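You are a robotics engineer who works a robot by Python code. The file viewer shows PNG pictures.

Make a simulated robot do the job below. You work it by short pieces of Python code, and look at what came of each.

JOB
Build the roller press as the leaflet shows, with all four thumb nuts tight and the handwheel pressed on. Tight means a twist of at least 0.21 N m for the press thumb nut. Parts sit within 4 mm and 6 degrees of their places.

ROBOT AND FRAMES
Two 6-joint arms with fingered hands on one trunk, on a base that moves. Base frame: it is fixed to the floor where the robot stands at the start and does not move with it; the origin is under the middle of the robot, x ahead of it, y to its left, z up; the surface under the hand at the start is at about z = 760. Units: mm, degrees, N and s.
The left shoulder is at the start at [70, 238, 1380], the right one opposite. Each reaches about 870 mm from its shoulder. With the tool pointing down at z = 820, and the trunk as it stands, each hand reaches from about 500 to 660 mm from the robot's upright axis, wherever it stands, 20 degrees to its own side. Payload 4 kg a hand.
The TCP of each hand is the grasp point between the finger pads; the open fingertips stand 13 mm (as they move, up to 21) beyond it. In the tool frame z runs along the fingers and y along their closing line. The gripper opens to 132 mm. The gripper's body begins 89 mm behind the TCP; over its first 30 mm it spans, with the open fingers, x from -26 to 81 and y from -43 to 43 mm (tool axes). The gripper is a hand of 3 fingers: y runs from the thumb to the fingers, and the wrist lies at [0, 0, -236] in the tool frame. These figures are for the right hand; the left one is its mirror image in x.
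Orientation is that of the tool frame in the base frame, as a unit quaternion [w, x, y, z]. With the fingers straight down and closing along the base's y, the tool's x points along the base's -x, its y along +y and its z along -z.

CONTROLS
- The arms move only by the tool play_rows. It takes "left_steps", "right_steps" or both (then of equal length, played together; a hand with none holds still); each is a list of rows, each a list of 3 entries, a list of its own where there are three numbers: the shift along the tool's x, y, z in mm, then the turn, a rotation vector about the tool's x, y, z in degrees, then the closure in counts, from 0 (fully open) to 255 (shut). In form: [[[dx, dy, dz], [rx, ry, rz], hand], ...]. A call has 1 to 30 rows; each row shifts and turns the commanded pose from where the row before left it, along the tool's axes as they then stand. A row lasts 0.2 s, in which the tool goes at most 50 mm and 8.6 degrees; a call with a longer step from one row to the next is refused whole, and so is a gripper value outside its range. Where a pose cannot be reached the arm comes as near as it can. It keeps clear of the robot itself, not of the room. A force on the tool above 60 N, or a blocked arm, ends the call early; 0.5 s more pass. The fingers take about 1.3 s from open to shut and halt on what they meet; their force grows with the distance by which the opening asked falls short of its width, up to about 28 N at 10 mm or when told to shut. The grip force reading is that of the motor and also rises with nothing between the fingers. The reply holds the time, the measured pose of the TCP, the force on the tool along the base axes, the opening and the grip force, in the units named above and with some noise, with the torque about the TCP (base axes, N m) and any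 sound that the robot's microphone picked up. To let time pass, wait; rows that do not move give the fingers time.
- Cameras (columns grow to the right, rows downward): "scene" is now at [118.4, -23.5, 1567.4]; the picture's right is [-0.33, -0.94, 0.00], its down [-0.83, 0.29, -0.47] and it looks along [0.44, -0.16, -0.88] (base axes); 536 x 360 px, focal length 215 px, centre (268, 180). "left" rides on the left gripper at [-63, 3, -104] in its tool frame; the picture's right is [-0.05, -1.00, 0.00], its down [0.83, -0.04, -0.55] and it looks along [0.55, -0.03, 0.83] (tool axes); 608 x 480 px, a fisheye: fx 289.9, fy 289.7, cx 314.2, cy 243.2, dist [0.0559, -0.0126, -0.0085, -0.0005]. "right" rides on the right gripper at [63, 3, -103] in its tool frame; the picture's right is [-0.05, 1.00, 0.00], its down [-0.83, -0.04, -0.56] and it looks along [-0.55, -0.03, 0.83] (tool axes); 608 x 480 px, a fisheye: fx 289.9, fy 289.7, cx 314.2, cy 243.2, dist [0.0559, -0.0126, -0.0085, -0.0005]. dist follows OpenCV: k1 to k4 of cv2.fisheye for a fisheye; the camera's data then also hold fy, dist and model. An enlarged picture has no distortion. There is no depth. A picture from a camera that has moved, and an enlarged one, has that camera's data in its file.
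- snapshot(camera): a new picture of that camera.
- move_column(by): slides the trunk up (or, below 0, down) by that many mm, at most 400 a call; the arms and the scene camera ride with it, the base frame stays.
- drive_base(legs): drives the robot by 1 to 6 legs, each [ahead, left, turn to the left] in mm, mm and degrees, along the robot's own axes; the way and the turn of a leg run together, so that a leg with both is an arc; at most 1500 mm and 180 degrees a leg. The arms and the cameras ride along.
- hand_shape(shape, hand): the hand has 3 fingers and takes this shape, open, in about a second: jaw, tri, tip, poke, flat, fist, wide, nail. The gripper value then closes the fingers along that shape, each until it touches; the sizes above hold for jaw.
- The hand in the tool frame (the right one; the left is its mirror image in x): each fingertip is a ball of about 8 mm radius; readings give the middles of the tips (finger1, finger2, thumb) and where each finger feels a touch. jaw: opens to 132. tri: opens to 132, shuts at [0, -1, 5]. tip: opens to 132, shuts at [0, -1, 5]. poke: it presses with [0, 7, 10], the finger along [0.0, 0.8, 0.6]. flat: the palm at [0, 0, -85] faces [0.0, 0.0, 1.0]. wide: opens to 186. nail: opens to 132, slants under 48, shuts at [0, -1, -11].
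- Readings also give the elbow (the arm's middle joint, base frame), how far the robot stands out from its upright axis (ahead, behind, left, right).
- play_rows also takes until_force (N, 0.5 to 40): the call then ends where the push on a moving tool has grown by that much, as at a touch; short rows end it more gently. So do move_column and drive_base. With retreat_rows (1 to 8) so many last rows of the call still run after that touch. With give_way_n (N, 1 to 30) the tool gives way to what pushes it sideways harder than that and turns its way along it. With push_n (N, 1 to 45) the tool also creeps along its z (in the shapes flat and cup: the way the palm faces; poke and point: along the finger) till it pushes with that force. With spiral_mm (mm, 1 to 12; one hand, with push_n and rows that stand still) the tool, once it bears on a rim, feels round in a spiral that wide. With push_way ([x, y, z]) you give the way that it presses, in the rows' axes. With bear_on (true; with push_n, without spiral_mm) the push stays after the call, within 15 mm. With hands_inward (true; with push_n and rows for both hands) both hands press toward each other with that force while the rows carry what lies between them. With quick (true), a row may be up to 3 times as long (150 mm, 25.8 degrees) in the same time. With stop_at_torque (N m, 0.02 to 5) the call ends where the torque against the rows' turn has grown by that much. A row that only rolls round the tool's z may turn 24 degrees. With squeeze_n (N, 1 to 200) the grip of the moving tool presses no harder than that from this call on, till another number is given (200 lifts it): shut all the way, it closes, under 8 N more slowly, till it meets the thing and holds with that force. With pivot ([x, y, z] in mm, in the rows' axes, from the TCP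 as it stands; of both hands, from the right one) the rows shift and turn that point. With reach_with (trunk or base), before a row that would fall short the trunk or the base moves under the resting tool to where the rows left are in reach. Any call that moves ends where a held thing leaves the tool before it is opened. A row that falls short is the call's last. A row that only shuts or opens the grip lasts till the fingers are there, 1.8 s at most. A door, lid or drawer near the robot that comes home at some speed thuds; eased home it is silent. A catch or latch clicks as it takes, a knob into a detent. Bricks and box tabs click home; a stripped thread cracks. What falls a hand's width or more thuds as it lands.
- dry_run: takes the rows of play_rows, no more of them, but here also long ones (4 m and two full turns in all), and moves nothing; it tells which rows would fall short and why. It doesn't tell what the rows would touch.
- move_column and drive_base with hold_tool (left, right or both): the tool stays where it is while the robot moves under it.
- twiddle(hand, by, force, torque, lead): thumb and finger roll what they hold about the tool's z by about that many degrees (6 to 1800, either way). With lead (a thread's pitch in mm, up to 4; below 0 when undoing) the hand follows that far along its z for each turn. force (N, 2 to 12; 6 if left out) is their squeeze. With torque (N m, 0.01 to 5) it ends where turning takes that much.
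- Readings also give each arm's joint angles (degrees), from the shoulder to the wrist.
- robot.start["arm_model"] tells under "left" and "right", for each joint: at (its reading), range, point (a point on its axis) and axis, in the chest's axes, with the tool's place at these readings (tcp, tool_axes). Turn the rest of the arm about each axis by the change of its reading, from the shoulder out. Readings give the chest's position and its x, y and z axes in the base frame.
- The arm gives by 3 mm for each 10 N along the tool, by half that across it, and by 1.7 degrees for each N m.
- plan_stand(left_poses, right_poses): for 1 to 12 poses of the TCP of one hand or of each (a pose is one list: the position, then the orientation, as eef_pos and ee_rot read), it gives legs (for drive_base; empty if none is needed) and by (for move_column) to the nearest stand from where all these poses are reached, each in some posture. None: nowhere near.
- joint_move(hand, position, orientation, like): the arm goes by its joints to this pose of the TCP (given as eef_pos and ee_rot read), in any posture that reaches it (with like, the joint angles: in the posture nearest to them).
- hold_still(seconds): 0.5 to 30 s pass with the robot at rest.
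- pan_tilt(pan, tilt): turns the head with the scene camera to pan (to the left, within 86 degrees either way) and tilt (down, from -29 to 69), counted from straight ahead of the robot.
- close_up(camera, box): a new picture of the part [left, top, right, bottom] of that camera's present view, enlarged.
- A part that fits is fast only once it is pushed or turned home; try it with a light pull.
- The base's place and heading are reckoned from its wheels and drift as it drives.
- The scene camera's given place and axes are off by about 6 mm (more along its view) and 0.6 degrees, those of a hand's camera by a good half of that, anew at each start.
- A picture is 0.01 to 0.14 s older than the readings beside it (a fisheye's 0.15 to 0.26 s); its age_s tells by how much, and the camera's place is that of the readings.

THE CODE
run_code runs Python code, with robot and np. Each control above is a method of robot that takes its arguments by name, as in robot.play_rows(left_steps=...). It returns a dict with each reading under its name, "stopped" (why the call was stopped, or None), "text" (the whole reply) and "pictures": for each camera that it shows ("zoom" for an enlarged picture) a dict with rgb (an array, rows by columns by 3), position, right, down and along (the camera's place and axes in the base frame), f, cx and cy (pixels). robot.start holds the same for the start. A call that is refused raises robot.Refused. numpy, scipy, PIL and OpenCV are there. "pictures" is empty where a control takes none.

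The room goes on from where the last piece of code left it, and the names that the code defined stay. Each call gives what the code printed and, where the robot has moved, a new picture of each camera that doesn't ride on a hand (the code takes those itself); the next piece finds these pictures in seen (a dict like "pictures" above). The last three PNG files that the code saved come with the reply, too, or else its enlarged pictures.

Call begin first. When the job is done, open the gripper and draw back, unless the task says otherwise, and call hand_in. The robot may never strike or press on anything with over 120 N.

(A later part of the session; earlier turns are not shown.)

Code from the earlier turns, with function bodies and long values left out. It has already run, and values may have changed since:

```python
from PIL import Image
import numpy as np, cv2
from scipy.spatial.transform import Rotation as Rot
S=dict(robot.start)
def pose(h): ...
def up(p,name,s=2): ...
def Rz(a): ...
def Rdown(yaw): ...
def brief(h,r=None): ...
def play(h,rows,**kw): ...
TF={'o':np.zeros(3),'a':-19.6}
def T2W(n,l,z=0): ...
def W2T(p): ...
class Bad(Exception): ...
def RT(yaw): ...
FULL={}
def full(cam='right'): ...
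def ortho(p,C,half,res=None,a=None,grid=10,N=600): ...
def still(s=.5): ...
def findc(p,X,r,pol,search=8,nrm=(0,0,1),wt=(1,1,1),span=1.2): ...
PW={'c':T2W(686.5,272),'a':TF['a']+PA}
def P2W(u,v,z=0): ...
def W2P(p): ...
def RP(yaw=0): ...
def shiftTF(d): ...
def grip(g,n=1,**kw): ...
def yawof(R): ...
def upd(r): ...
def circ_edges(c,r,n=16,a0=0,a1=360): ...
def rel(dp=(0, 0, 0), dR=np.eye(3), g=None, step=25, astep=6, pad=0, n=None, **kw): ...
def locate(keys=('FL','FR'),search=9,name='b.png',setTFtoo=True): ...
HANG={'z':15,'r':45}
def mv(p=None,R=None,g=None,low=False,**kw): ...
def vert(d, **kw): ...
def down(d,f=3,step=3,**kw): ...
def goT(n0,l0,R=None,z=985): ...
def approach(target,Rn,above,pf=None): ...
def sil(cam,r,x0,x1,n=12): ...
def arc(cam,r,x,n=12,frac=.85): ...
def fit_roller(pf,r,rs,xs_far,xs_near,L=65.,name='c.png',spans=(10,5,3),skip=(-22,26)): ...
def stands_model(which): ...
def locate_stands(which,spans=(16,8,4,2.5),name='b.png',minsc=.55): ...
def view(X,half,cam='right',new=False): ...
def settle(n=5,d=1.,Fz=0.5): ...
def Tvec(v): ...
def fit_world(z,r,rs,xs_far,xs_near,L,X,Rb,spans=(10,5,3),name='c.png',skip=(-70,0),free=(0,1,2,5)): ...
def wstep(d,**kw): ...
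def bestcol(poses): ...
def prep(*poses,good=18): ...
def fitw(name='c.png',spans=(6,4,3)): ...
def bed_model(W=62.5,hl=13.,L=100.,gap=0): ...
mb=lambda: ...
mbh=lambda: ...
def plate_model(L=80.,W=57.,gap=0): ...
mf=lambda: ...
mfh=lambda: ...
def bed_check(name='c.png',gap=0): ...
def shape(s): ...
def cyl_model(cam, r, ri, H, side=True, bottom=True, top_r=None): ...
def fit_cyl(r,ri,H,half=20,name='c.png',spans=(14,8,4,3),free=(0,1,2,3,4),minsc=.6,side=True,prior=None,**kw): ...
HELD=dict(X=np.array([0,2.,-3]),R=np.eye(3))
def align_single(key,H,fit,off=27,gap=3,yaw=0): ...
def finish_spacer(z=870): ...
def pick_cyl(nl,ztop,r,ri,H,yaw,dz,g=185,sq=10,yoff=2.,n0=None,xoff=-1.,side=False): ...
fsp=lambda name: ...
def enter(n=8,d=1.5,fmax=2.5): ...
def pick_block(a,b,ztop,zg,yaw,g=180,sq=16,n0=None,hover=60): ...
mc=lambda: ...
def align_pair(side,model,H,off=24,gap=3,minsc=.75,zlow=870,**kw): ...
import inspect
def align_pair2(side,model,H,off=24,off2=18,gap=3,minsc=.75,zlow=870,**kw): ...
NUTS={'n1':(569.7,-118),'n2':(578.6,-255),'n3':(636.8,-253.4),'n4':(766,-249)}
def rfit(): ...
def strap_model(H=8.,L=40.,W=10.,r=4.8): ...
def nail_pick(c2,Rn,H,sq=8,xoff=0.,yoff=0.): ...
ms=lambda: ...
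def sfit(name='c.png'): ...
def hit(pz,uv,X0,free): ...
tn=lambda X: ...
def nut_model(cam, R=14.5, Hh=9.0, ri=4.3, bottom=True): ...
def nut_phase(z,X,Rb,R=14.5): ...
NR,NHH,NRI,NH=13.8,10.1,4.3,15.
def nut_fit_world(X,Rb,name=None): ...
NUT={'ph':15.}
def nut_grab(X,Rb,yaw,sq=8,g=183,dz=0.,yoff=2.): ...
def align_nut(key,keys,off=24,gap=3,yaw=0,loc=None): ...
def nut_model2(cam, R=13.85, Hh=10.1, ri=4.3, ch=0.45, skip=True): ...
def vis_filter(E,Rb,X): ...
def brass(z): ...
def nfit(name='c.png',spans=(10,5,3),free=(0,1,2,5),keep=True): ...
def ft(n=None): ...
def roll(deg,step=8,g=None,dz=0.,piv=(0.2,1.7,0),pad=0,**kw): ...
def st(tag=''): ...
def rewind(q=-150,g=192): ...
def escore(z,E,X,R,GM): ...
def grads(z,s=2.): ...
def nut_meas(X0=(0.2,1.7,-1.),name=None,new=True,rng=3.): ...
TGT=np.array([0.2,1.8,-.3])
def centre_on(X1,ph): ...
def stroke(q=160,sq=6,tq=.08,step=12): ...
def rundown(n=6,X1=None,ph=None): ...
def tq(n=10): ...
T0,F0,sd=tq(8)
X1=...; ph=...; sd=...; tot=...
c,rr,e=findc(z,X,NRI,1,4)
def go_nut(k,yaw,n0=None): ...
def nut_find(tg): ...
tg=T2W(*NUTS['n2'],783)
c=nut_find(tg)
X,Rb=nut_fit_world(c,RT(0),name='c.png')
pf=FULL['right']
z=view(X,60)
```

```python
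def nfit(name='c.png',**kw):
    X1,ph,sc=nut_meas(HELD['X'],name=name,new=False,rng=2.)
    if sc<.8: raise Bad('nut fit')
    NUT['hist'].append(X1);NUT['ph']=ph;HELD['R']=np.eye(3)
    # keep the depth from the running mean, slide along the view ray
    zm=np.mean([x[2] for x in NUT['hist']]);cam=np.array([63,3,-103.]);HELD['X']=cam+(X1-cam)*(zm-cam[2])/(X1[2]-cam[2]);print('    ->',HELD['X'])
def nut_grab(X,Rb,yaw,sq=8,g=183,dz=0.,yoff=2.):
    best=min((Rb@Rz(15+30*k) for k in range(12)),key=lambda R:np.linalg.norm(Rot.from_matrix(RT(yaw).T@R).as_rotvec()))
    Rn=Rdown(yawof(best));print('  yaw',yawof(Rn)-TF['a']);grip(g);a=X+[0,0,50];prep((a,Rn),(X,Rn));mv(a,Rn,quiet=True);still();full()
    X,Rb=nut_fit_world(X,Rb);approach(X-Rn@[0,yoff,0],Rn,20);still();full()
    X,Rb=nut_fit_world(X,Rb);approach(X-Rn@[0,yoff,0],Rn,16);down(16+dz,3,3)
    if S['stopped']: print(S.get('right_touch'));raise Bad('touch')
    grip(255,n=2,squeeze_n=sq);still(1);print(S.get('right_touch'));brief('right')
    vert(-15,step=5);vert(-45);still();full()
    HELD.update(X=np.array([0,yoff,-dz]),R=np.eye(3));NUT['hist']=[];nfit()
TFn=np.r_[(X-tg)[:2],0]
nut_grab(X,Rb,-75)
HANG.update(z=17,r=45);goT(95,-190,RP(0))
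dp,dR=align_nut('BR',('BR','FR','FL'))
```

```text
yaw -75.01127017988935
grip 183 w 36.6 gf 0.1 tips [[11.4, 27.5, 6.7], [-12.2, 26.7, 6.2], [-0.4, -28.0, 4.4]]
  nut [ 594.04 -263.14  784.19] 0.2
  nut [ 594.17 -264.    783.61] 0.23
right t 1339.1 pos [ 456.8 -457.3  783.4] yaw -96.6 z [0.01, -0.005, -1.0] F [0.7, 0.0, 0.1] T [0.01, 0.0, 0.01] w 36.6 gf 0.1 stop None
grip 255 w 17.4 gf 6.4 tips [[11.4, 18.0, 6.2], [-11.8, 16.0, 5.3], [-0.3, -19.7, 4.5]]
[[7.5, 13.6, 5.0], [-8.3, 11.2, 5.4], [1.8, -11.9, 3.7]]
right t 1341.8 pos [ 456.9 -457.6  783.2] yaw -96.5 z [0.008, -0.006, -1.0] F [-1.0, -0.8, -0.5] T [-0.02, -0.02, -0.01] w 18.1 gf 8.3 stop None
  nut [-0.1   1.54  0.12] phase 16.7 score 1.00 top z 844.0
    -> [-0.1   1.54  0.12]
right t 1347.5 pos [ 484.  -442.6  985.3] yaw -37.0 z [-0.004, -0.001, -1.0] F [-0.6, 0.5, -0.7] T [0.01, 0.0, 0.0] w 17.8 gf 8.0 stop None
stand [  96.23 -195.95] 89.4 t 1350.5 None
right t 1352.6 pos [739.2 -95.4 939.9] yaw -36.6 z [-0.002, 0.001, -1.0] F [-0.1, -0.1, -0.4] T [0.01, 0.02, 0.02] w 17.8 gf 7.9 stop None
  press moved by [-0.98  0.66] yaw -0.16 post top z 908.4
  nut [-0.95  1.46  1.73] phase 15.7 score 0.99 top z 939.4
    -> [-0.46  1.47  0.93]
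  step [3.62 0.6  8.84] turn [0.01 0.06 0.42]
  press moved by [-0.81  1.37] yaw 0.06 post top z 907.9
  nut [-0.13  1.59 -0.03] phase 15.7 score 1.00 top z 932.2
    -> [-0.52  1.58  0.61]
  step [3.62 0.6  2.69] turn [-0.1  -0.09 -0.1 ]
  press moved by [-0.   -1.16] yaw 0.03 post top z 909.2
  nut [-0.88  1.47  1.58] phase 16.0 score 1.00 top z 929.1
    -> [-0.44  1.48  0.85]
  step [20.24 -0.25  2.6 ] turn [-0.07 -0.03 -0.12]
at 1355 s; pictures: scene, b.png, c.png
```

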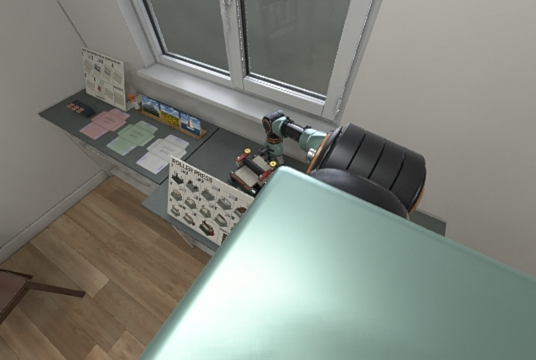

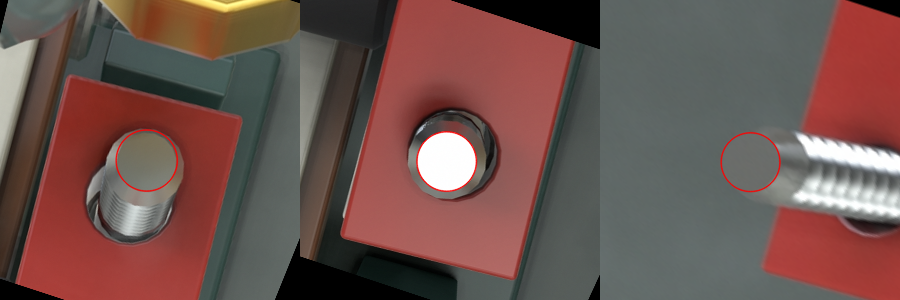

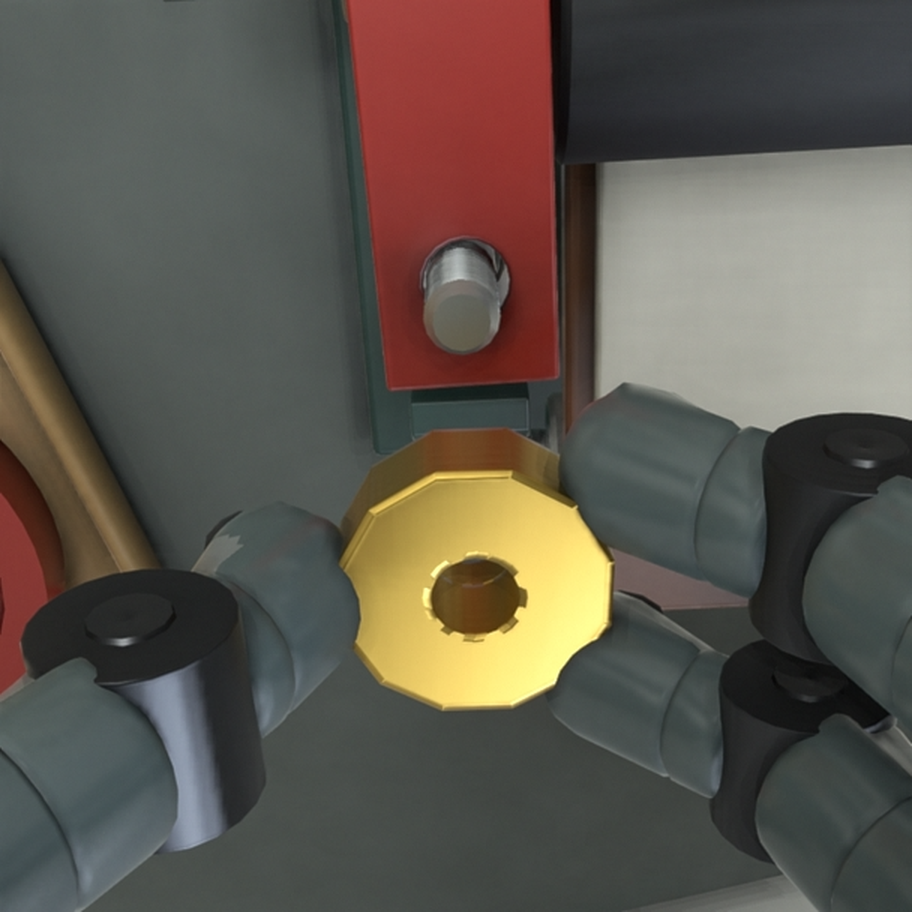

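```python
def nut_start(dp,dR):
    rel(dp,dR,step=8);still();zc=PW['z']+7.5
    for i in range(14):
        vert(1.2,pad=3);p,F,T=ft();print('z %.1f'%p[2],F,end='; ')
        if F[2]<-1.0: break
    print()
    if p[2]>zc+2.5: raise Bad('nut high %.1f vs %.1f'%(p[2],zc))
    if np.hypot(*F[:2])>.8: rel((.3*F[0],.3*F[1],0),pad=2)
    d=160-S['right_joint angles'][6];roll(d,push_n=2,stop_at_torque=.12);s=S['stopped'];still();st('start');nut_meas(name='b.png')
    return s
s=nut_start(dp,dR)
if not s: print(rundown(7));nut_meas(name='a.png')
```

```text
z 925.5 [ 0.07 -0.04  0.58]; z 923.6 [-0.09  0.2   0.36]; z 923.9 [-0.   -0.2   0.65]; z 921.4 [0.45 0.41 0.4 ]; z 920.2 [0.   0.14 0.59]; z 919.5 [0.23 0.06 0.29]; z 917.4 [ 0.05 -0.49  0.74]; z 916.8 [-0.28  0.21  0.59]; z 916.6 [ 0.34  0.02 -0.25]; z 916.3 [ 0.    1.76 -2.43]; 
start t 1372 z 915.6 q7 160 F [-0.89  2.42 -0.87] T [-0.08  0.   -0.02] gf 8.5 None []
  nut [-0.28  2.27 -0.6 ] phase 0.9 score 1.00 top z 917.5
  nut [ 0.03  3.14 -1.4 ] phase 23.7 score 1.00 top z 916.2
grip t 1379 z 916.0 q7 -141 F [ 0.07 -0.    0.2 ] T [-0.    0.02  0.01] gf 6.0 None []
turn t 1385 z 915.1 q7 161 F [-1.23 -0.95  0.01] T [0.   0.   0.01] gf 6.6 None []
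     None
  nut [-0.1   2.08  0.21] phase 23.2 score 1.00 top z 916.8
grip t 1393 z 915.1 q7 -142 F [-0.36 -2.19  0.31] T [0.05 0.03 0.03] gf 6.1 None []
turn t 1399 z 915.1 q7 160 F [2.01 0.32 0.01] T [ 0.05  0.01 -0.05] gf 7.0 None []
     None
  nut [0.91 2.48 1.37] phase 18.2 score 1.00 top z 914.6
grip t 1407 z 913.2 q7 -146 F [0.01 0.75 0.02] T [-0.03  0.    0.04] gf 6.1 None []
turn t 1413 z 912.8 q7 160 F [-0.24 -0.16 -0.  ] T [ 0.02  0.04 -0.03] gf 5.9 None []
     None
  nut [-0.14  1.23  1.02] phase 23.7 score 1.00 top z 914.2
grip t 1421 z 911.8 q7 -141 F [-0.41 -1.49 -0.11] T [-0.    0.   -0.03] gf 6.1 None []
turn t 1427 z 911.1 q7 160 F [-0.77 -1.02  0.11] T [-0.    0.   -0.04] gf 6.0 None []
     None
  nut [0.52 1.45 0.3 ] phase 21.8 score 1.00 top z 912.2
grip t 1434 z 911.0 q7 -143 F [ 0.87 -0.69 -0.  ] T [0.01 0.03 0.02] gf 6.3 None []
  ! stopped in row 9 (right hand): the torque grew by the amount asked; the commanded pose is now the measured one
turn t 1438 z 911.3 q7 -44 F [ 0.1  -1.25 -0.3 ] T [0.01 0.01 0.01] gf 5.8 None []
     stopped in row 9 (right hand): the torque grew by the amount asked; the commanded pose is now the measured one
True
  nut [-1.44  2.24  0.03] phase 21.7 score 1.00 top z 912.8
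at 1438 s; pictures: scene, b.png, a.png
```

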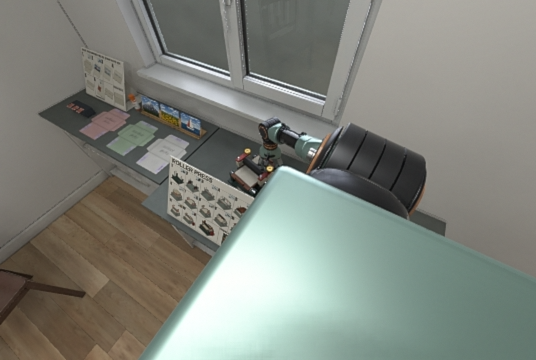

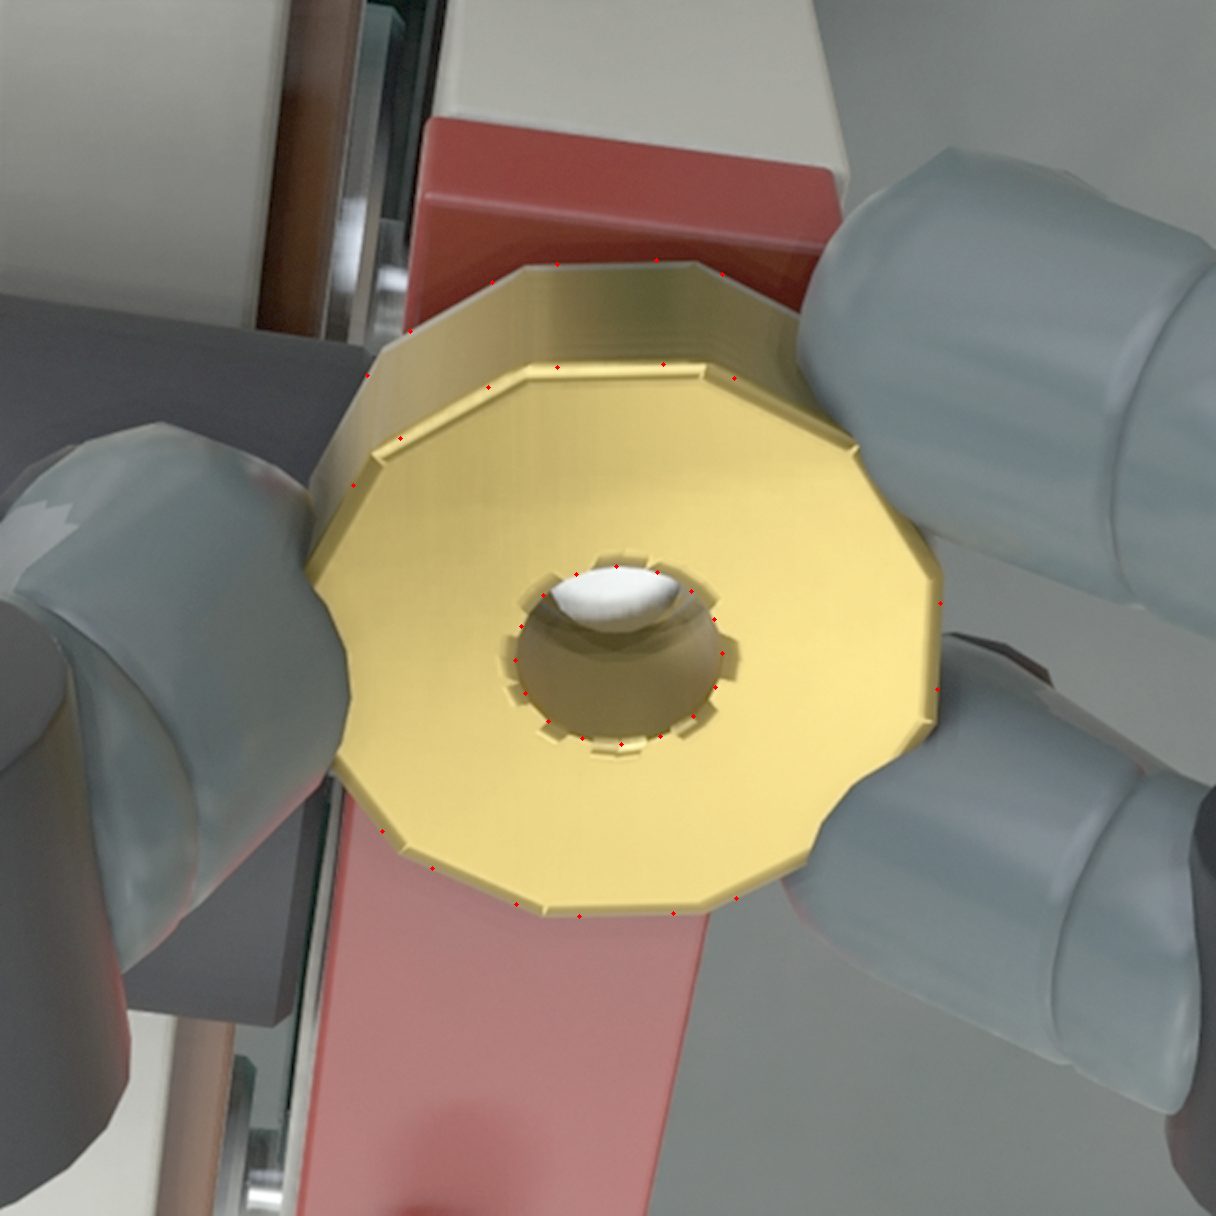

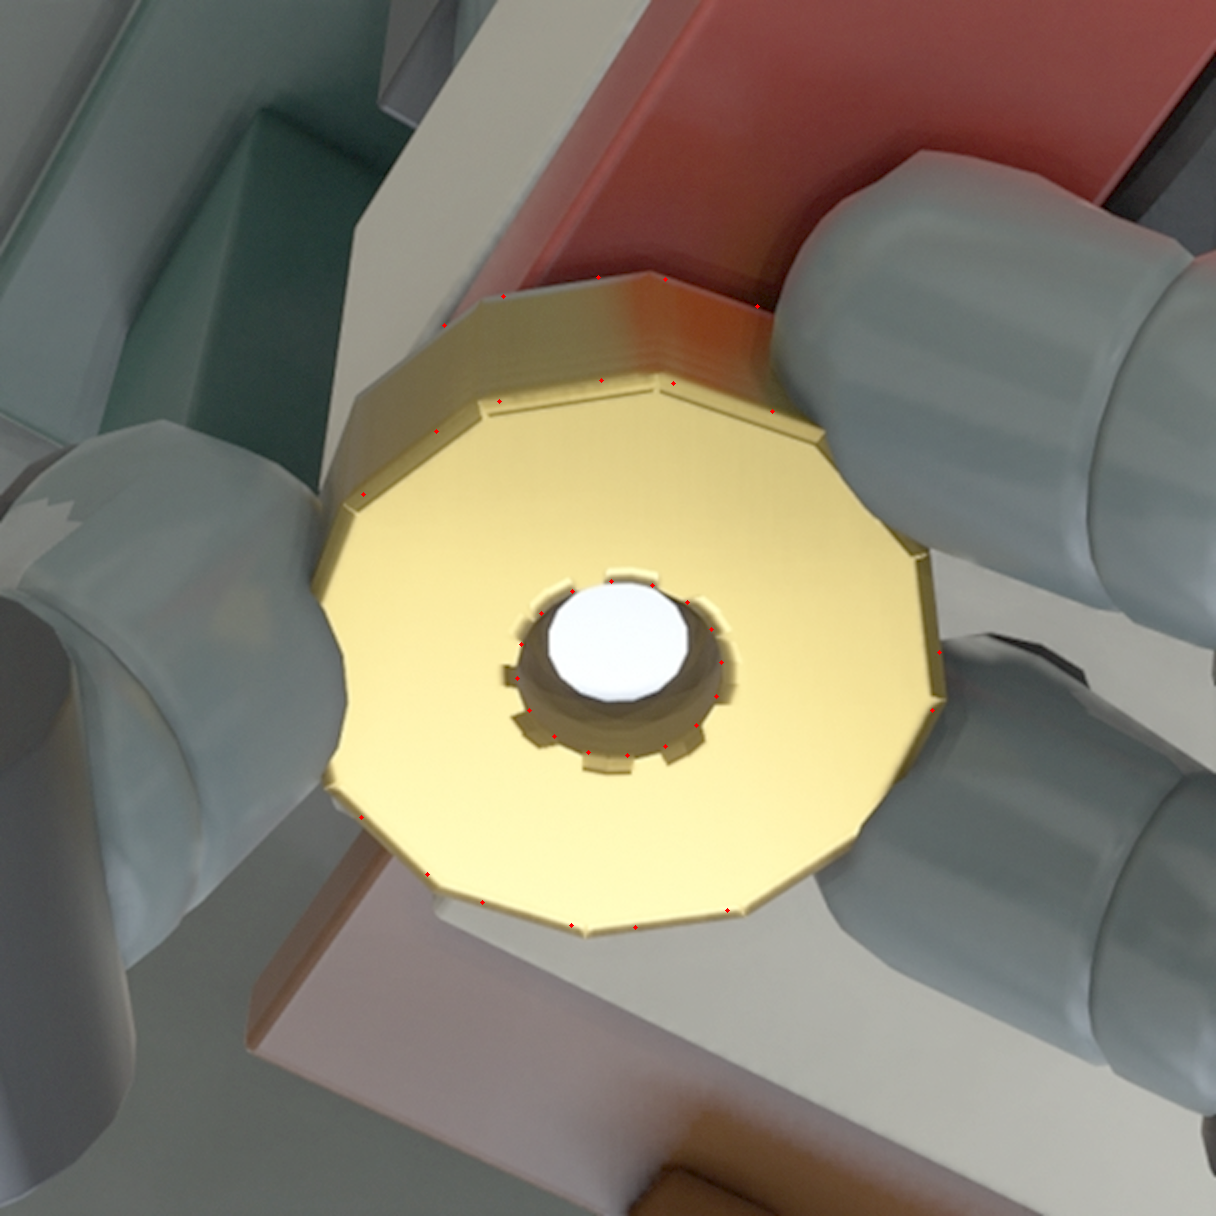

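```python
def nut_model(cam,R=14.5,Hh=9.,ri=4.3,bottom=True):
    E=circ_edges((0,0,0),ri,16);a0=np.arctan2(cam[1],cam[0])
    for k in range(12):
        a,b=np.radians([30*k,30*k+30]);A=np.array([R*np.cos(a),R*np.sin(a),0]);B=np.array([R*np.cos(b),R*np.sin(b),0]);t=(B-A)/np.linalg.norm(B-A)
        for s in(.1,.5,.9):
            E.append((A+(B-A)*s,t))
            if bottom and np.cos((a+b)/2-a0)>.55: E.append((A+(B-A)*s+[0,0,Hh],t))
    return E
def tighten(goal=.28,rounds=5,sq=26):
    for r_ in range(rounds):
        play('right',[[[0,0,0],[0,0,0],192]]*2)
        if S['right_joint angles'][6]>90: rewind(-60)
        for j in range(3):
            still();X1,ph,sc=nut_meas(rng=4.)
            if sc<.8: raise Bad('meas')
            if j and np.abs((X1-TGT)[:2]).max()<.9 and abs(X1[2]-TGT[2])<1.3 and abs(ph-19)<4: break
            d=(ph-19+15)%30-15;D=X1-Rz(d)@TGT;D[2]=min(D[2]*.7,max(0,pose('right')[0][2]-911.0));rel(D,Rz(d),astep=8,pad=1)
        play('right',[[[0,0,0],[0,0,0],255]]*2,squeeze_n=sq);still(1.);tot=0;Tm=0
        for i in range(9):
            dd=8 if Tm<.2 else 4
            roll(dd,step=2);tot+=dd;T,F,sd=tq(5);Tz=-(T[2]-(.0002*F[1]-.002*F[0]));print('   %d: %.3f'%(tot,Tz),F.round(1),end=';')
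            if Tz>=goal:
                T,F,sd=tq(8);Tz=-(T[2]-(.0002*F[1]-.002*F[0]));print(' again %.3f'%Tz,S.get('right_touch'))
                if Tz>=goal-.015: nut_meas(name='a.png',rng=4.);roll(-4,step=2);return Tz
            if Tz<Tm-.045 or np.hypot(*F[:2])>6.5: break
            Tm=max(Tm,Tz)
        print();nut_meas(name='a.png',rng=4.);roll(-4,step=2)
    return None
print(tighten())
```

```text
nut [-1.66  1.85  0.39] phase 8.1 score 0.99 top z 912.2
  nut [0.92 1.98 0.68] phase 18.5 score 0.99 top z 910.9
   8: 0.077 [ 1.3 -0.9  0.3];   16: 0.083 [1.7 1.3 0.1];   24: 0.110 [ 1.  -1.3  0. ];   32: 0.130 [ 0.7 -1.9  0.1];   40: 0.139 [ 0.3 -1.9  0.1];   48: 0.158 [ 2.  -0.5  0. ];   56: 0.162 [ 1.8 -0.2 -0. ];   64: 0.183 [ 2.3 -0.4  0.1];   72: 0.209 [ 1.5 -0.6  0.2];
  nut [-0.22  1.33 -1.12] phase 4.9 score 1.00 top z 912.8
  nut [-0.62  0.98 -0.58] phase 7.5 score 1.00 top z 913.1
  nut [ 1.27  2.05 -0.29] phase 19.5 score 1.00 top z 912.8
  nut [-0.36  1.7  -0.53] phase 18.9 score 1.00 top z 912.2
   8: 0.132 [ 0.9 -3.2 -0. ];   16: 0.206 [ 1.5 -2.7  0. ];   20: 0.213 [ 1.1 -2.7  0.1];   24: 0.214 [ 1.6 -2.8  0.1];   28: 0.211 [ 1.5 -2.7  0. ];   32: 0.231 [ 1.  -3.2 -0.1];   36: 0.277 [ 0.9 -3.3 -0.1];   40: 0.250 [ 0.6 -3.2  0.1];   44: 0.277 [ 1.4 -2.2 -0. ];
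  nut [-1.73  2.22 -0.72] phase 2.3 score 1.00 top z 911.1
  nut [-0.41  2.   -0.09] phase 5.2 score 1.00 top z 912.7
  nut [-0.11  2.25 -0.58] phase 19.0 score 1.00 top z 911.9
   8: 0.126 [ 1.8 -2.5  0.2];   16: 0.252 [ 1.5 -2.8 -0.1];   20: 0.257 [ 2.1 -3.1  0.3];   24: 0.265 [ 2.2 -3.2  0.3];   28: 0.289 [ 2.2 -3.1  1.9]; again 0.303 [[7.5, 11.4, 5.1], [-8.2, 11.2, 4.1], [1.2, -11.8, 4.3]]
  nut [-1.78  2.23 -0.73] phase 1.8 score 0.99 top z 911.7
0.3025170701256755
at 1544 s; pictures: scene, a.png
```

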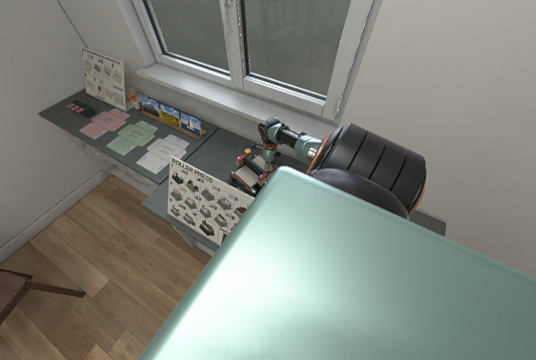

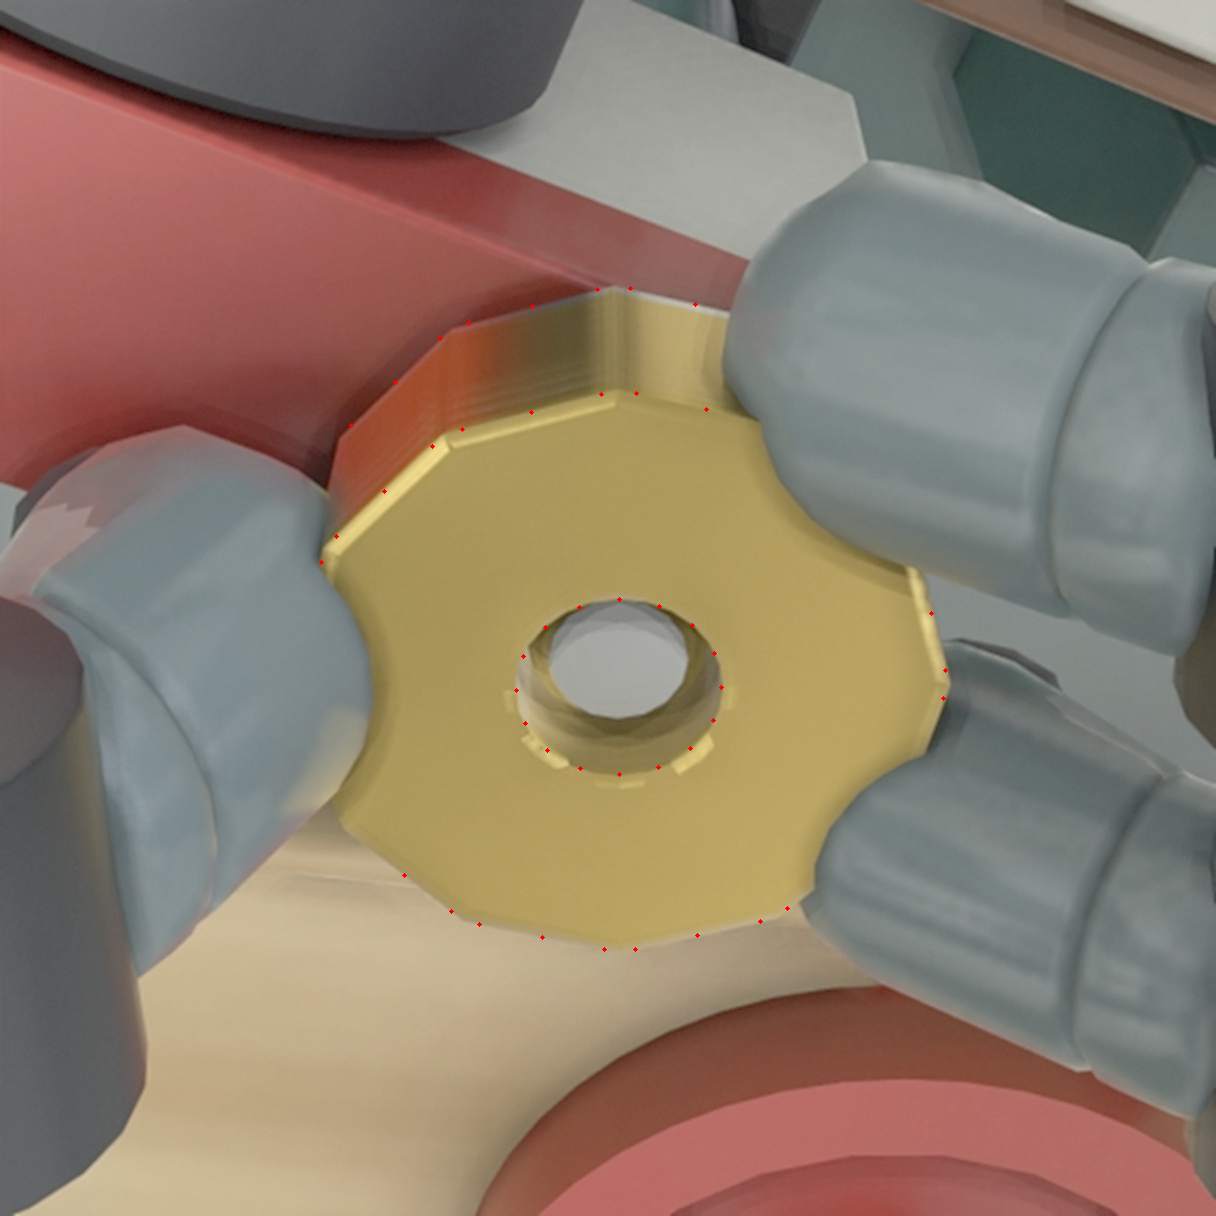

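```python
def leave_nut():
    play('right',[[[0,0,0],[0,0,0],190]]*2);still();vert(-45);mv(None,RP(0),quiet=True);still()
def go_nut(k,yaw,n0=None):
    nl=NUTS[k];n0=n0 if n0 is not None else float(np.clip(nl[0]-560,20,85));HANG.update(z=15,r=45)
    goT(n0,nl[1]-340,RT(yaw));tg=T2W(*nl,783);Rn=RT(yaw);a=tg+[0,0,50];mid=np.r_[a[:2],920]
    try: prep((mid,Rn),good=8)
    except Bad:
        p,_=pose('right');m0=np.r_[p[:2],900];prep((m0,Rn),good=8);mv(m0,Rn,quiet=True);mid[2]=900;prep((mid,Rn),good=8)
    mv(mid,Rn,g=183,quiet=True);prep((a,Rn),(tg,Rn));mv(a,Rn);still();pf=full()
    c=nut_find(tg);print('  rough',W2T(c));up(pf,'a.png',1.5)
    return nut_fit_world(c,Rn,name='c.png')
leave_nut();pf=locate(('FL','FR'),search=6)
NUTS['n3']=(648,-259)
X,Rb=go_nut('n3',-75,n0=75)
nut_grab(X,Rb,-75)
HANG.update(z=17,r=45);goT(95,-20,RP(0))
dp,dR=align_nut('FL',('FL','FR'))
```

```text
press moved by [0.23 0.49] yaw -0.14 post top z 909.0
right t 1550.7 pos [717.7 -76.6 983.9] yaw -37.4 z [-0.001, -0.002, -1.0] F [0.4, -0.3, 0.3] T [-0.01, 0.02, 0.0] w 34.3 gf 0.1 stop None
right t 1553.0 pos [ 693.  -112.1  986.1] yaw -96.8 z [0.0, 0.003, -1.0] F [-0.4, 0.0, 0.2] T [0.02, 0.01, 0.01] w 34.3 gf 0.1 stop None
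stand [  69.45 -598.27] 89.5 t 1555.7 None
  trunk (np.float64(26.470323460850395), 1430) now -11
right t 1559.0 pos [ 510.1 -470.8  833.4] yaw -96.8 z [-0.003, 0.003, -1.0] F [-1.2, -0.3, 0.0] T [0.01, -0.03, -0.03] w 37.6 gf 0.1 stop None
  rough [ 651.2 -264.2  783. ]
  nut [ 650.93 -264.45  783.46] 0.24
  yaw -74.81906105665779
grip 183 w 37.6 gf 0.1 tips [[12.8, 26.2, 5.2], [-12.2, 25.7, 5.3], [0.0, -28.2, 4.0]]
  nut [ 650.24 -265.84  783.15] 0.24
  nut [ 651.18 -265.43  783.42] 0.25
right t 1565.0 pos [ 510.4 -479.8  782.5] yaw -96.5 z [-0.005, -0.007, -1.0] F [0.1, 0.6, 0.7] T [0.01, 0.0, 0.03] w 37.6 gf 0.0 stop None
grip 255 w 18.6 gf 6.1 tips [[12.2, 19.4, 5.2], [-11.8, 17.0, 5.4], [-0.4, -18.3, 4.2]]
[[8.0, 13.6, 4.9], [-7.4, 11.7, 5.5], [1.6, -10.8, 5.3]]
right t 1567.5 pos [ 509.5 -480.5  783.7] yaw -96.5 z [-0.002, -0.007, -1.0] F [0.3, 1.0, 0.3] T [0.01, 0.0, 0.02] w 17.0 gf 7.6 stop None
  nut [-0.45  2.24  0.99] phase 16.0 score 1.00 top z 842.9
    -> [-0.45  2.24  0.99]
right t 1573.6 pos [ 519.4 -473.8  985.3] yaw -37.2 z [0.001, -0.003, -1.0] F [0.0, 0.7, -0.5] T [0.0, 0.03, 0.0] w 18.6 gf 8.0 stop None
stand [105.25 -25.5 ] 89.2 t 1576.7 None
right t 1578.4 pos [789.   62.1 943.7] yaw -37.2 z [0.007, 0.002, -1.0] F [-0.1, -0.5, -0.3] T [0.03, -0.03, 0.0] w 18.6 gf 8.2 stop None
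  press moved by [0.65 5.81] yaw -0.12 post top z 910.6
  nut [-0.46  1.83  0.52] phase 17.2 score 1.00 top z 944.5
    -> [-0.61  1.83  0.75]
  step [-2.18 -1.94 10.69] turn [0.13 0.38 0.05]
  press moved by [1.8  0.65] yaw -0.02 post top z 908.2
  nut [-0.36  1.89  0.23] phase 17.3 score 1.00 top z 932.2
    -> [-0.57  1.88  0.58]
  step [3.4  0.63 2.61] turn [ 0.09 -0.45  0.05]
  press moved by [-1.09 -1.16] yaw 0.01 post top z 909.7
  nut [-0.35  1.9   0.19] phase 17.6 score 1.00 top z 931.4
    -> [-0.53  1.9   0.48]
  step [19.62  0.1   3.29] turn [0.02 0.22 0.05]
at 1582 s; pictures: scene, a.png, b.png, c.png
```

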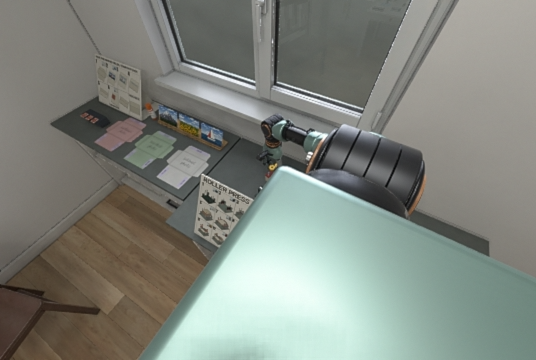

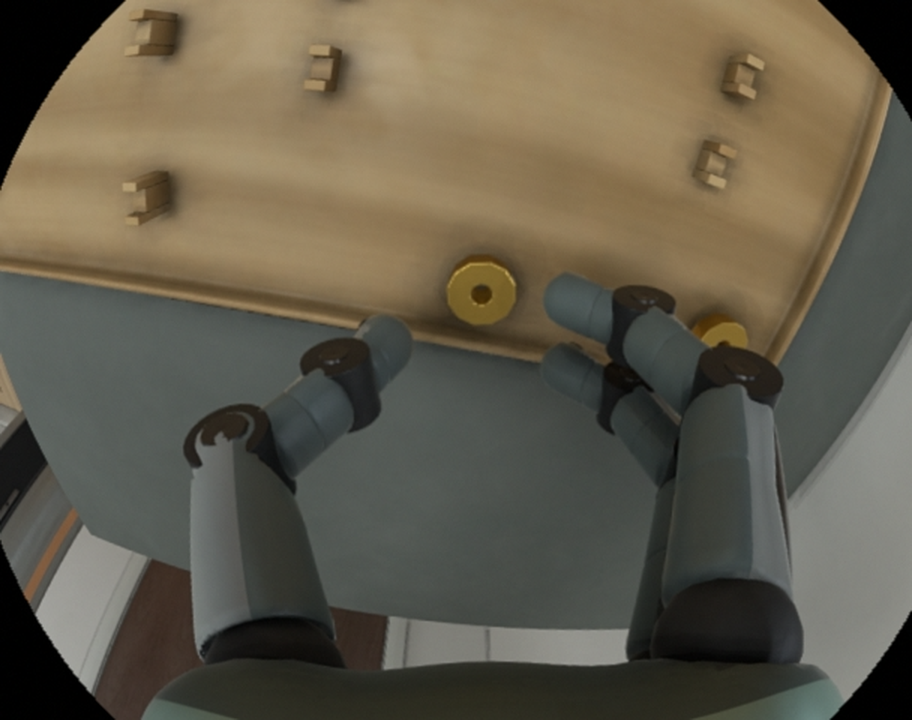

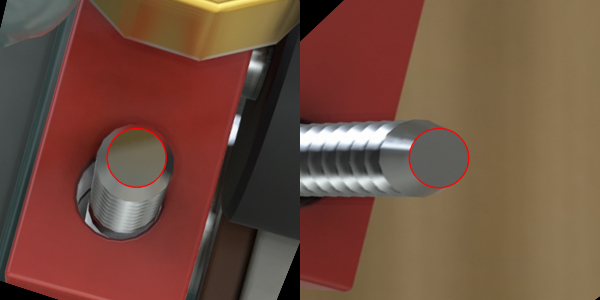

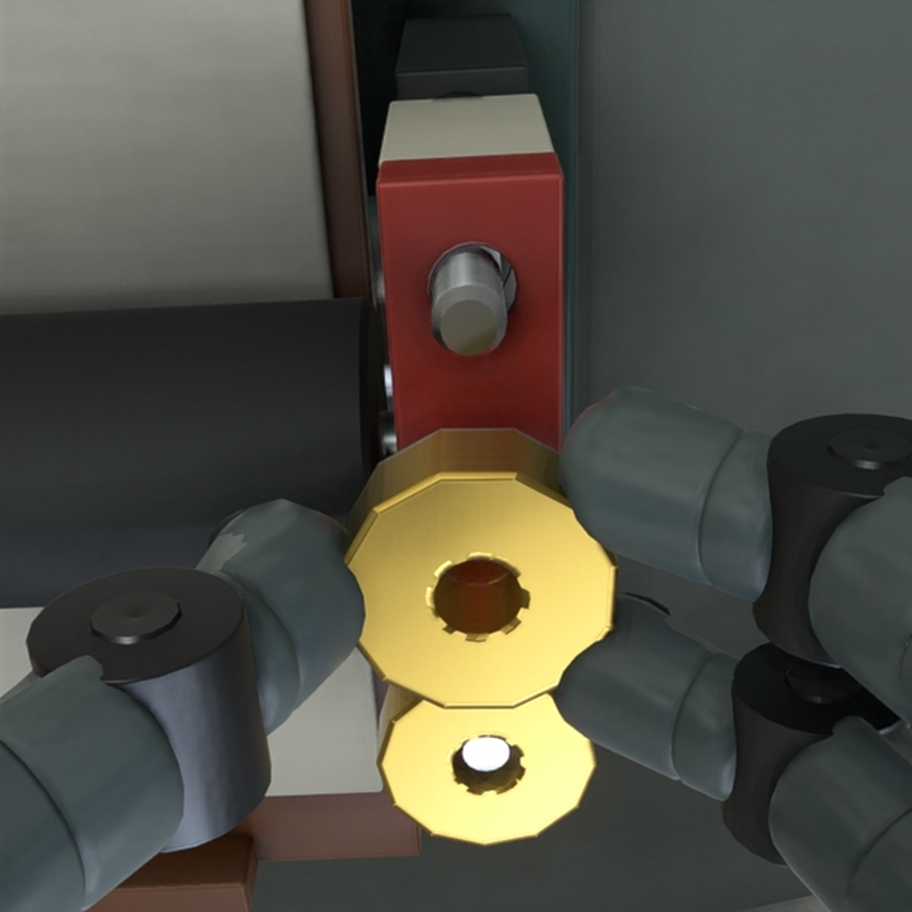

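```python
GO=198
def rewind(q=-150,g=None):
    play('right',[[[0,0,0],[0,0,0],GO]]*1);rel((0,0,-6),step=6)
    roll(q-S['right_joint angles'][6],step=22)
def down_on(ph0=16,zmin=911.):
    still();X1,ph,sc=nut_meas((0.2,1.7,5.5),rng=3.5)
    if sc<.7 or np.abs(X1-TGT-[0,0,6]).max()>4.5: raise Bad('nut meas')
    d=(ph-ph0+15)%30-15;D=X1-Rz(d)@TGT;dz=min(D[2],pose('right')[0][2]-zmin)
    rel((D[0],D[1],0),Rz(d),astep=8);rel((0,0,dz),step=3,pad=1)
def rundown(n=7):
    for i in range(n):
        rewind(-148);down_on()
        if stroke(): return True
    return False
def tighten(goal=.28,rounds=5,sq=26):
    for r_ in range(rounds):
        play('right',[[[0,0,0],[0,0,0],GO]]*2)
        if S['right_joint angles'][6]>80: rewind(-80);down_on(19)
        for j in range(3):
            still();X1,ph,sc=nut_meas(rng=4.)
            if sc<.8: raise Bad('meas')
            if j and np.abs((X1-TGT)[:2]).max()<.9 and abs(X1[2]-TGT[2])<1.3 and abs(ph-19)<4: break
            d=(ph-19+15)%30-15;D=X1-Rz(d)@TGT;D[2]=min(D[2]*.7,max(0,pose('right')[0][2]-911.0));rel(D,Rz(d),astep=8,pad=1)
        play('right',[[[0,0,0],[0,0,0],255]]*2,squeeze_n=sq);still(1.);tot=0;Tm=0
        for i in range(10):
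            dd=10 if Tm<.18 else 5
            roll(dd,step=2.5);tot+=dd;T,F,sd=tq(5);Tz=-(T[2]-(.0002*F[1]-.002*F[0]));print('   %d: %.3f'%(tot,Tz),F.round(1),end=';')
            if Tz>=goal:
                T,F,sd=tq(8);Tz=-(T[2]-(.0002*F[1]-.002*F[0]));print(' again %.3f'%Tz,S.get('right_touch'))
                if Tz>=goal-.015: nut_meas(name='a.png',rng=4.);roll(-4,step=2);return Tz
            if Tz<Tm-.045 or np.hypot(*F[:2])>6.5: break
            Tm=max(Tm,Tz)
        print();nut_meas(name='a.png',rng=4.);roll(-4,step=2)
    return None
def leave_nut():
    play('right',[[[0,0,0],[0,0,0],GO-2]]*2);still();vert(-45);mv(None,RP(0),quiet=True);still()
s=nut_start(dp,dR)
if not s:
    ok=rundown(7);print(ok);nut_meas(name='a.png')
```

```text
z 926.1 [ 0.46 -0.07  0.23]; z 923.6 [0.01 0.05 0.51]; z 923.1 [-0.17  0.02  0.61]; z 922.5 [-0.04 -0.1   0.34]; z 921.6 [0.3  0.17 0.43]; z 920.6 [0.12 0.01 0.73]; z 918.4 [ 0.03 -0.19  0.21]; z 917.4 [ 0.63 -0.58  1.56]; z 917.2 [ 2.34 -1.95  0.27]; z 916.9 [ 3.2  -1.49 -1.65]; 
start t 1599 z 916.6 q7 160 F [ 1.18  1.21 -0.76] T [-0.04 -0.   -0.01] gf 8.2 None []
  nut [-1.42  2.67  2.16] phase 18.5 score 1.00 top z 914.1
  nut [-0.37  2.5   4.81] phase 29.8 score 1.00 top z 916.4
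grip t 1609 z 916.1 q7 -135 F [-0.66  1.84 -0.01] T [-0.06 -0.01  0.01] gf 6.1 None []
turn t 1615 z 914.0 q7 160 F [ 2.99  1.47 -0.2 ] T [-0.02 -0.   -0.04] gf 5.7 None []
     None
  nut [0.7  0.9  6.28] phase 4.0 score 1.00 top z 916.6
grip t 1624 z 914.5 q7 -161 F [-0.17  0.55 -0.08] T [-0.02  0.01  0.01] gf 4.5 None []
turn t 1631 z 913.5 q7 160 F [0.21 2.13 0.18] T [-0.03  0.   -0.05] gf 5.9 None []
     None
  nut [0.39 3.03 7.19] phase 18.4 score 1.00 top z 914.3
grip t 1640 z 914.0 q7 -147 F [-0.28  0.09  0.08] T [ 0.    0.06 -0.02] gf 5.4 None []
turn t 1647 z 913.4 q7 161 F [ 1.67 -1.08 -0.22] T [0.01 0.02 0.  ] gf 5.7 None []
     None
  nut [-0.23  1.36  6.21] phase 24.5 score 1.00 top z 915.2
grip t 1656 z 912.3 q7 -141 F [-0.58 -1.71  0.09] T [ 0.01  0.   -0.02] gf 5.4 None []
turn t 1662 z 913.6 q7 160 F [-0.17 -0.2  -0.35] T [-0.02 -0.03 -0.04] gf 6.1 None []
     None
  nut [1.56 1.36 7.03] phase 23.8 score 1.00 top z 913.2
grip t 1672 z 911.3 q7 -142 F [0.33 0.67 0.02] T [ 0.03 -0.01 -0.  ] gf 5.3 None []
  ! stopped in row 12 (right hand): the torque grew by the amount asked; the commanded pose is now the measured one
turn t 1676 z 911.6 q7 -12 F [ 1.9   1.56 -0.3 ] T [ 0.    0.01 -0.03] gf 6.0 None []
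     stopped in row 12 (right hand): the torque grew by the amount asked; the commanded pose is now the measured one
True
  nut [-1.79  2.77  1.59] phase 8.0 score 0.99 top z 910.2
at 1676 s; pictures: scene, b.png, a.png
```

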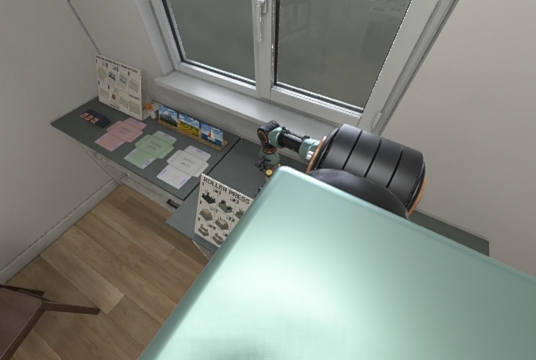

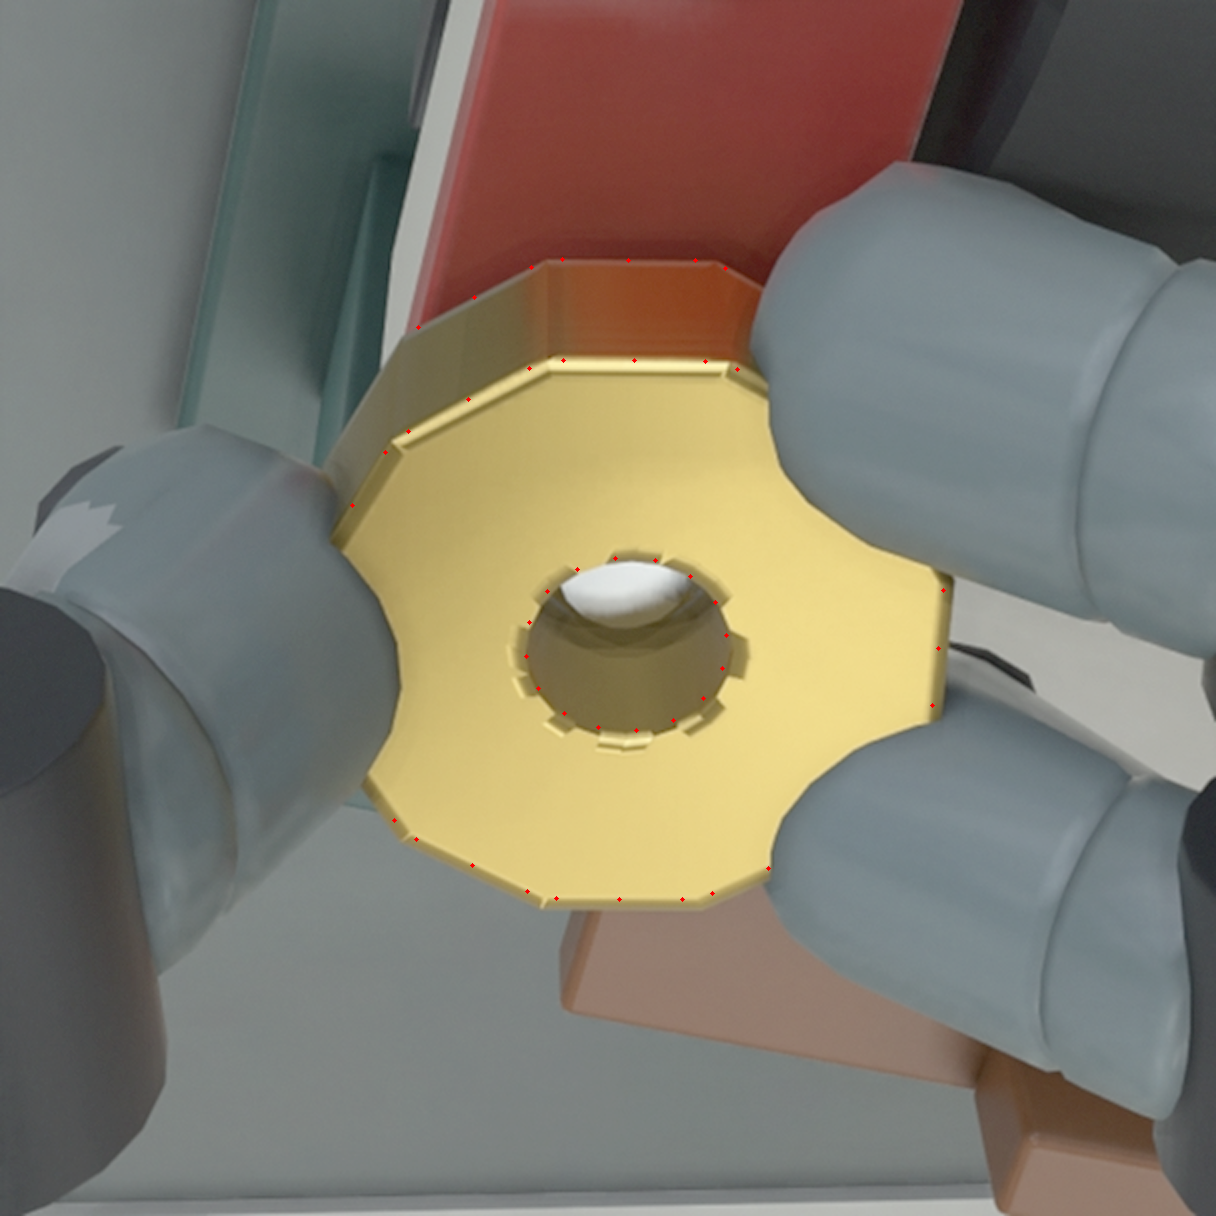

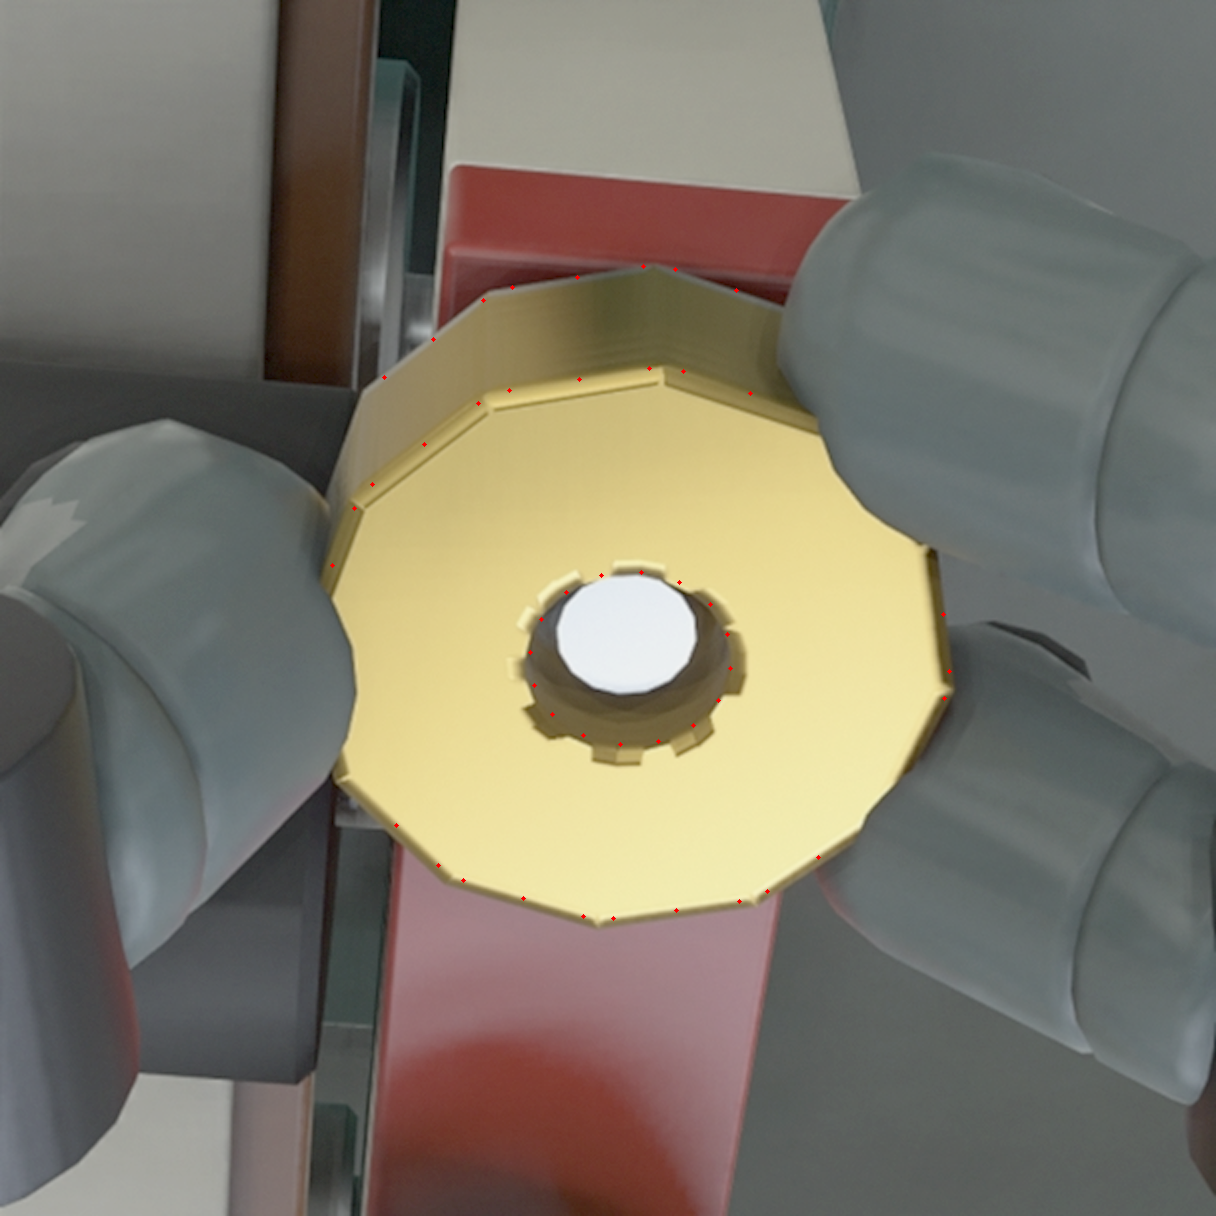

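```python
print(tighten())
```

```text
nut [-1.36  3.1   1.43] phase 7.7 score 0.99 top z 910.1
  nut [0.33 1.39 1.7 ] phase 17.7 score 0.99 top z 911.3
  nut [-0.74  2.28  0.58] phase 25.9 score 0.99 top z 910.2
   10: 0.097 [ 0.4 -1.8 -0. ];   20: 0.114 [-0.  -1.8  0. ];   30: 0.149 [-1.9 -2.6 -0. ];   40: 0.187 [-2.  -2.6 -0.1];   45: 0.223 [-1.9 -3.9 -0. ];   50: 0.188 [-2.2 -3.7  0.1];   55: 0.220 [-2.2 -3.5  0.2];   60: 0.221 [-2.8 -3.5  0.1];   65: 0.216 [-3.1 -3.  -0. ];   70: 0.246 [-3.4 -2.9  0.1];
  nut [ 0.34  0.8  -1.27] phase 3.7 score 1.00 top z 912.5
  nut [ 0.79  1.26 -2.03] phase 6.1 score 1.00 top z 912.6
  nut [-0.89  0.35  0.31] phase 19.8 score 1.00 top z 913.1
  nut [ 0.86  1.53 -0.39] phase 19.1 score 1.00 top z 912.0
   10: 0.145 [ 2.5 -1.  -0.1];   20: 0.249 [ 2.2 -1.6  0.1];   25: 0.263 [ 2.3 -1.8 -0. ];   30: 0.272 [ 2.  -1.6  0.2];   35: 0.290 [ 1.8 -1.9 -0. ]; again 0.295 [[7.5, 12.0, 4.3], [-7.6, 11.4, 5.1], [1.8, -12.6, 3.0]]
  nut [-0.94  1.72 -0.98] phase 2.3 score 1.00 top z 911.5
0.2946805053994416
at 1748 s; pictures: scene, a.png
```

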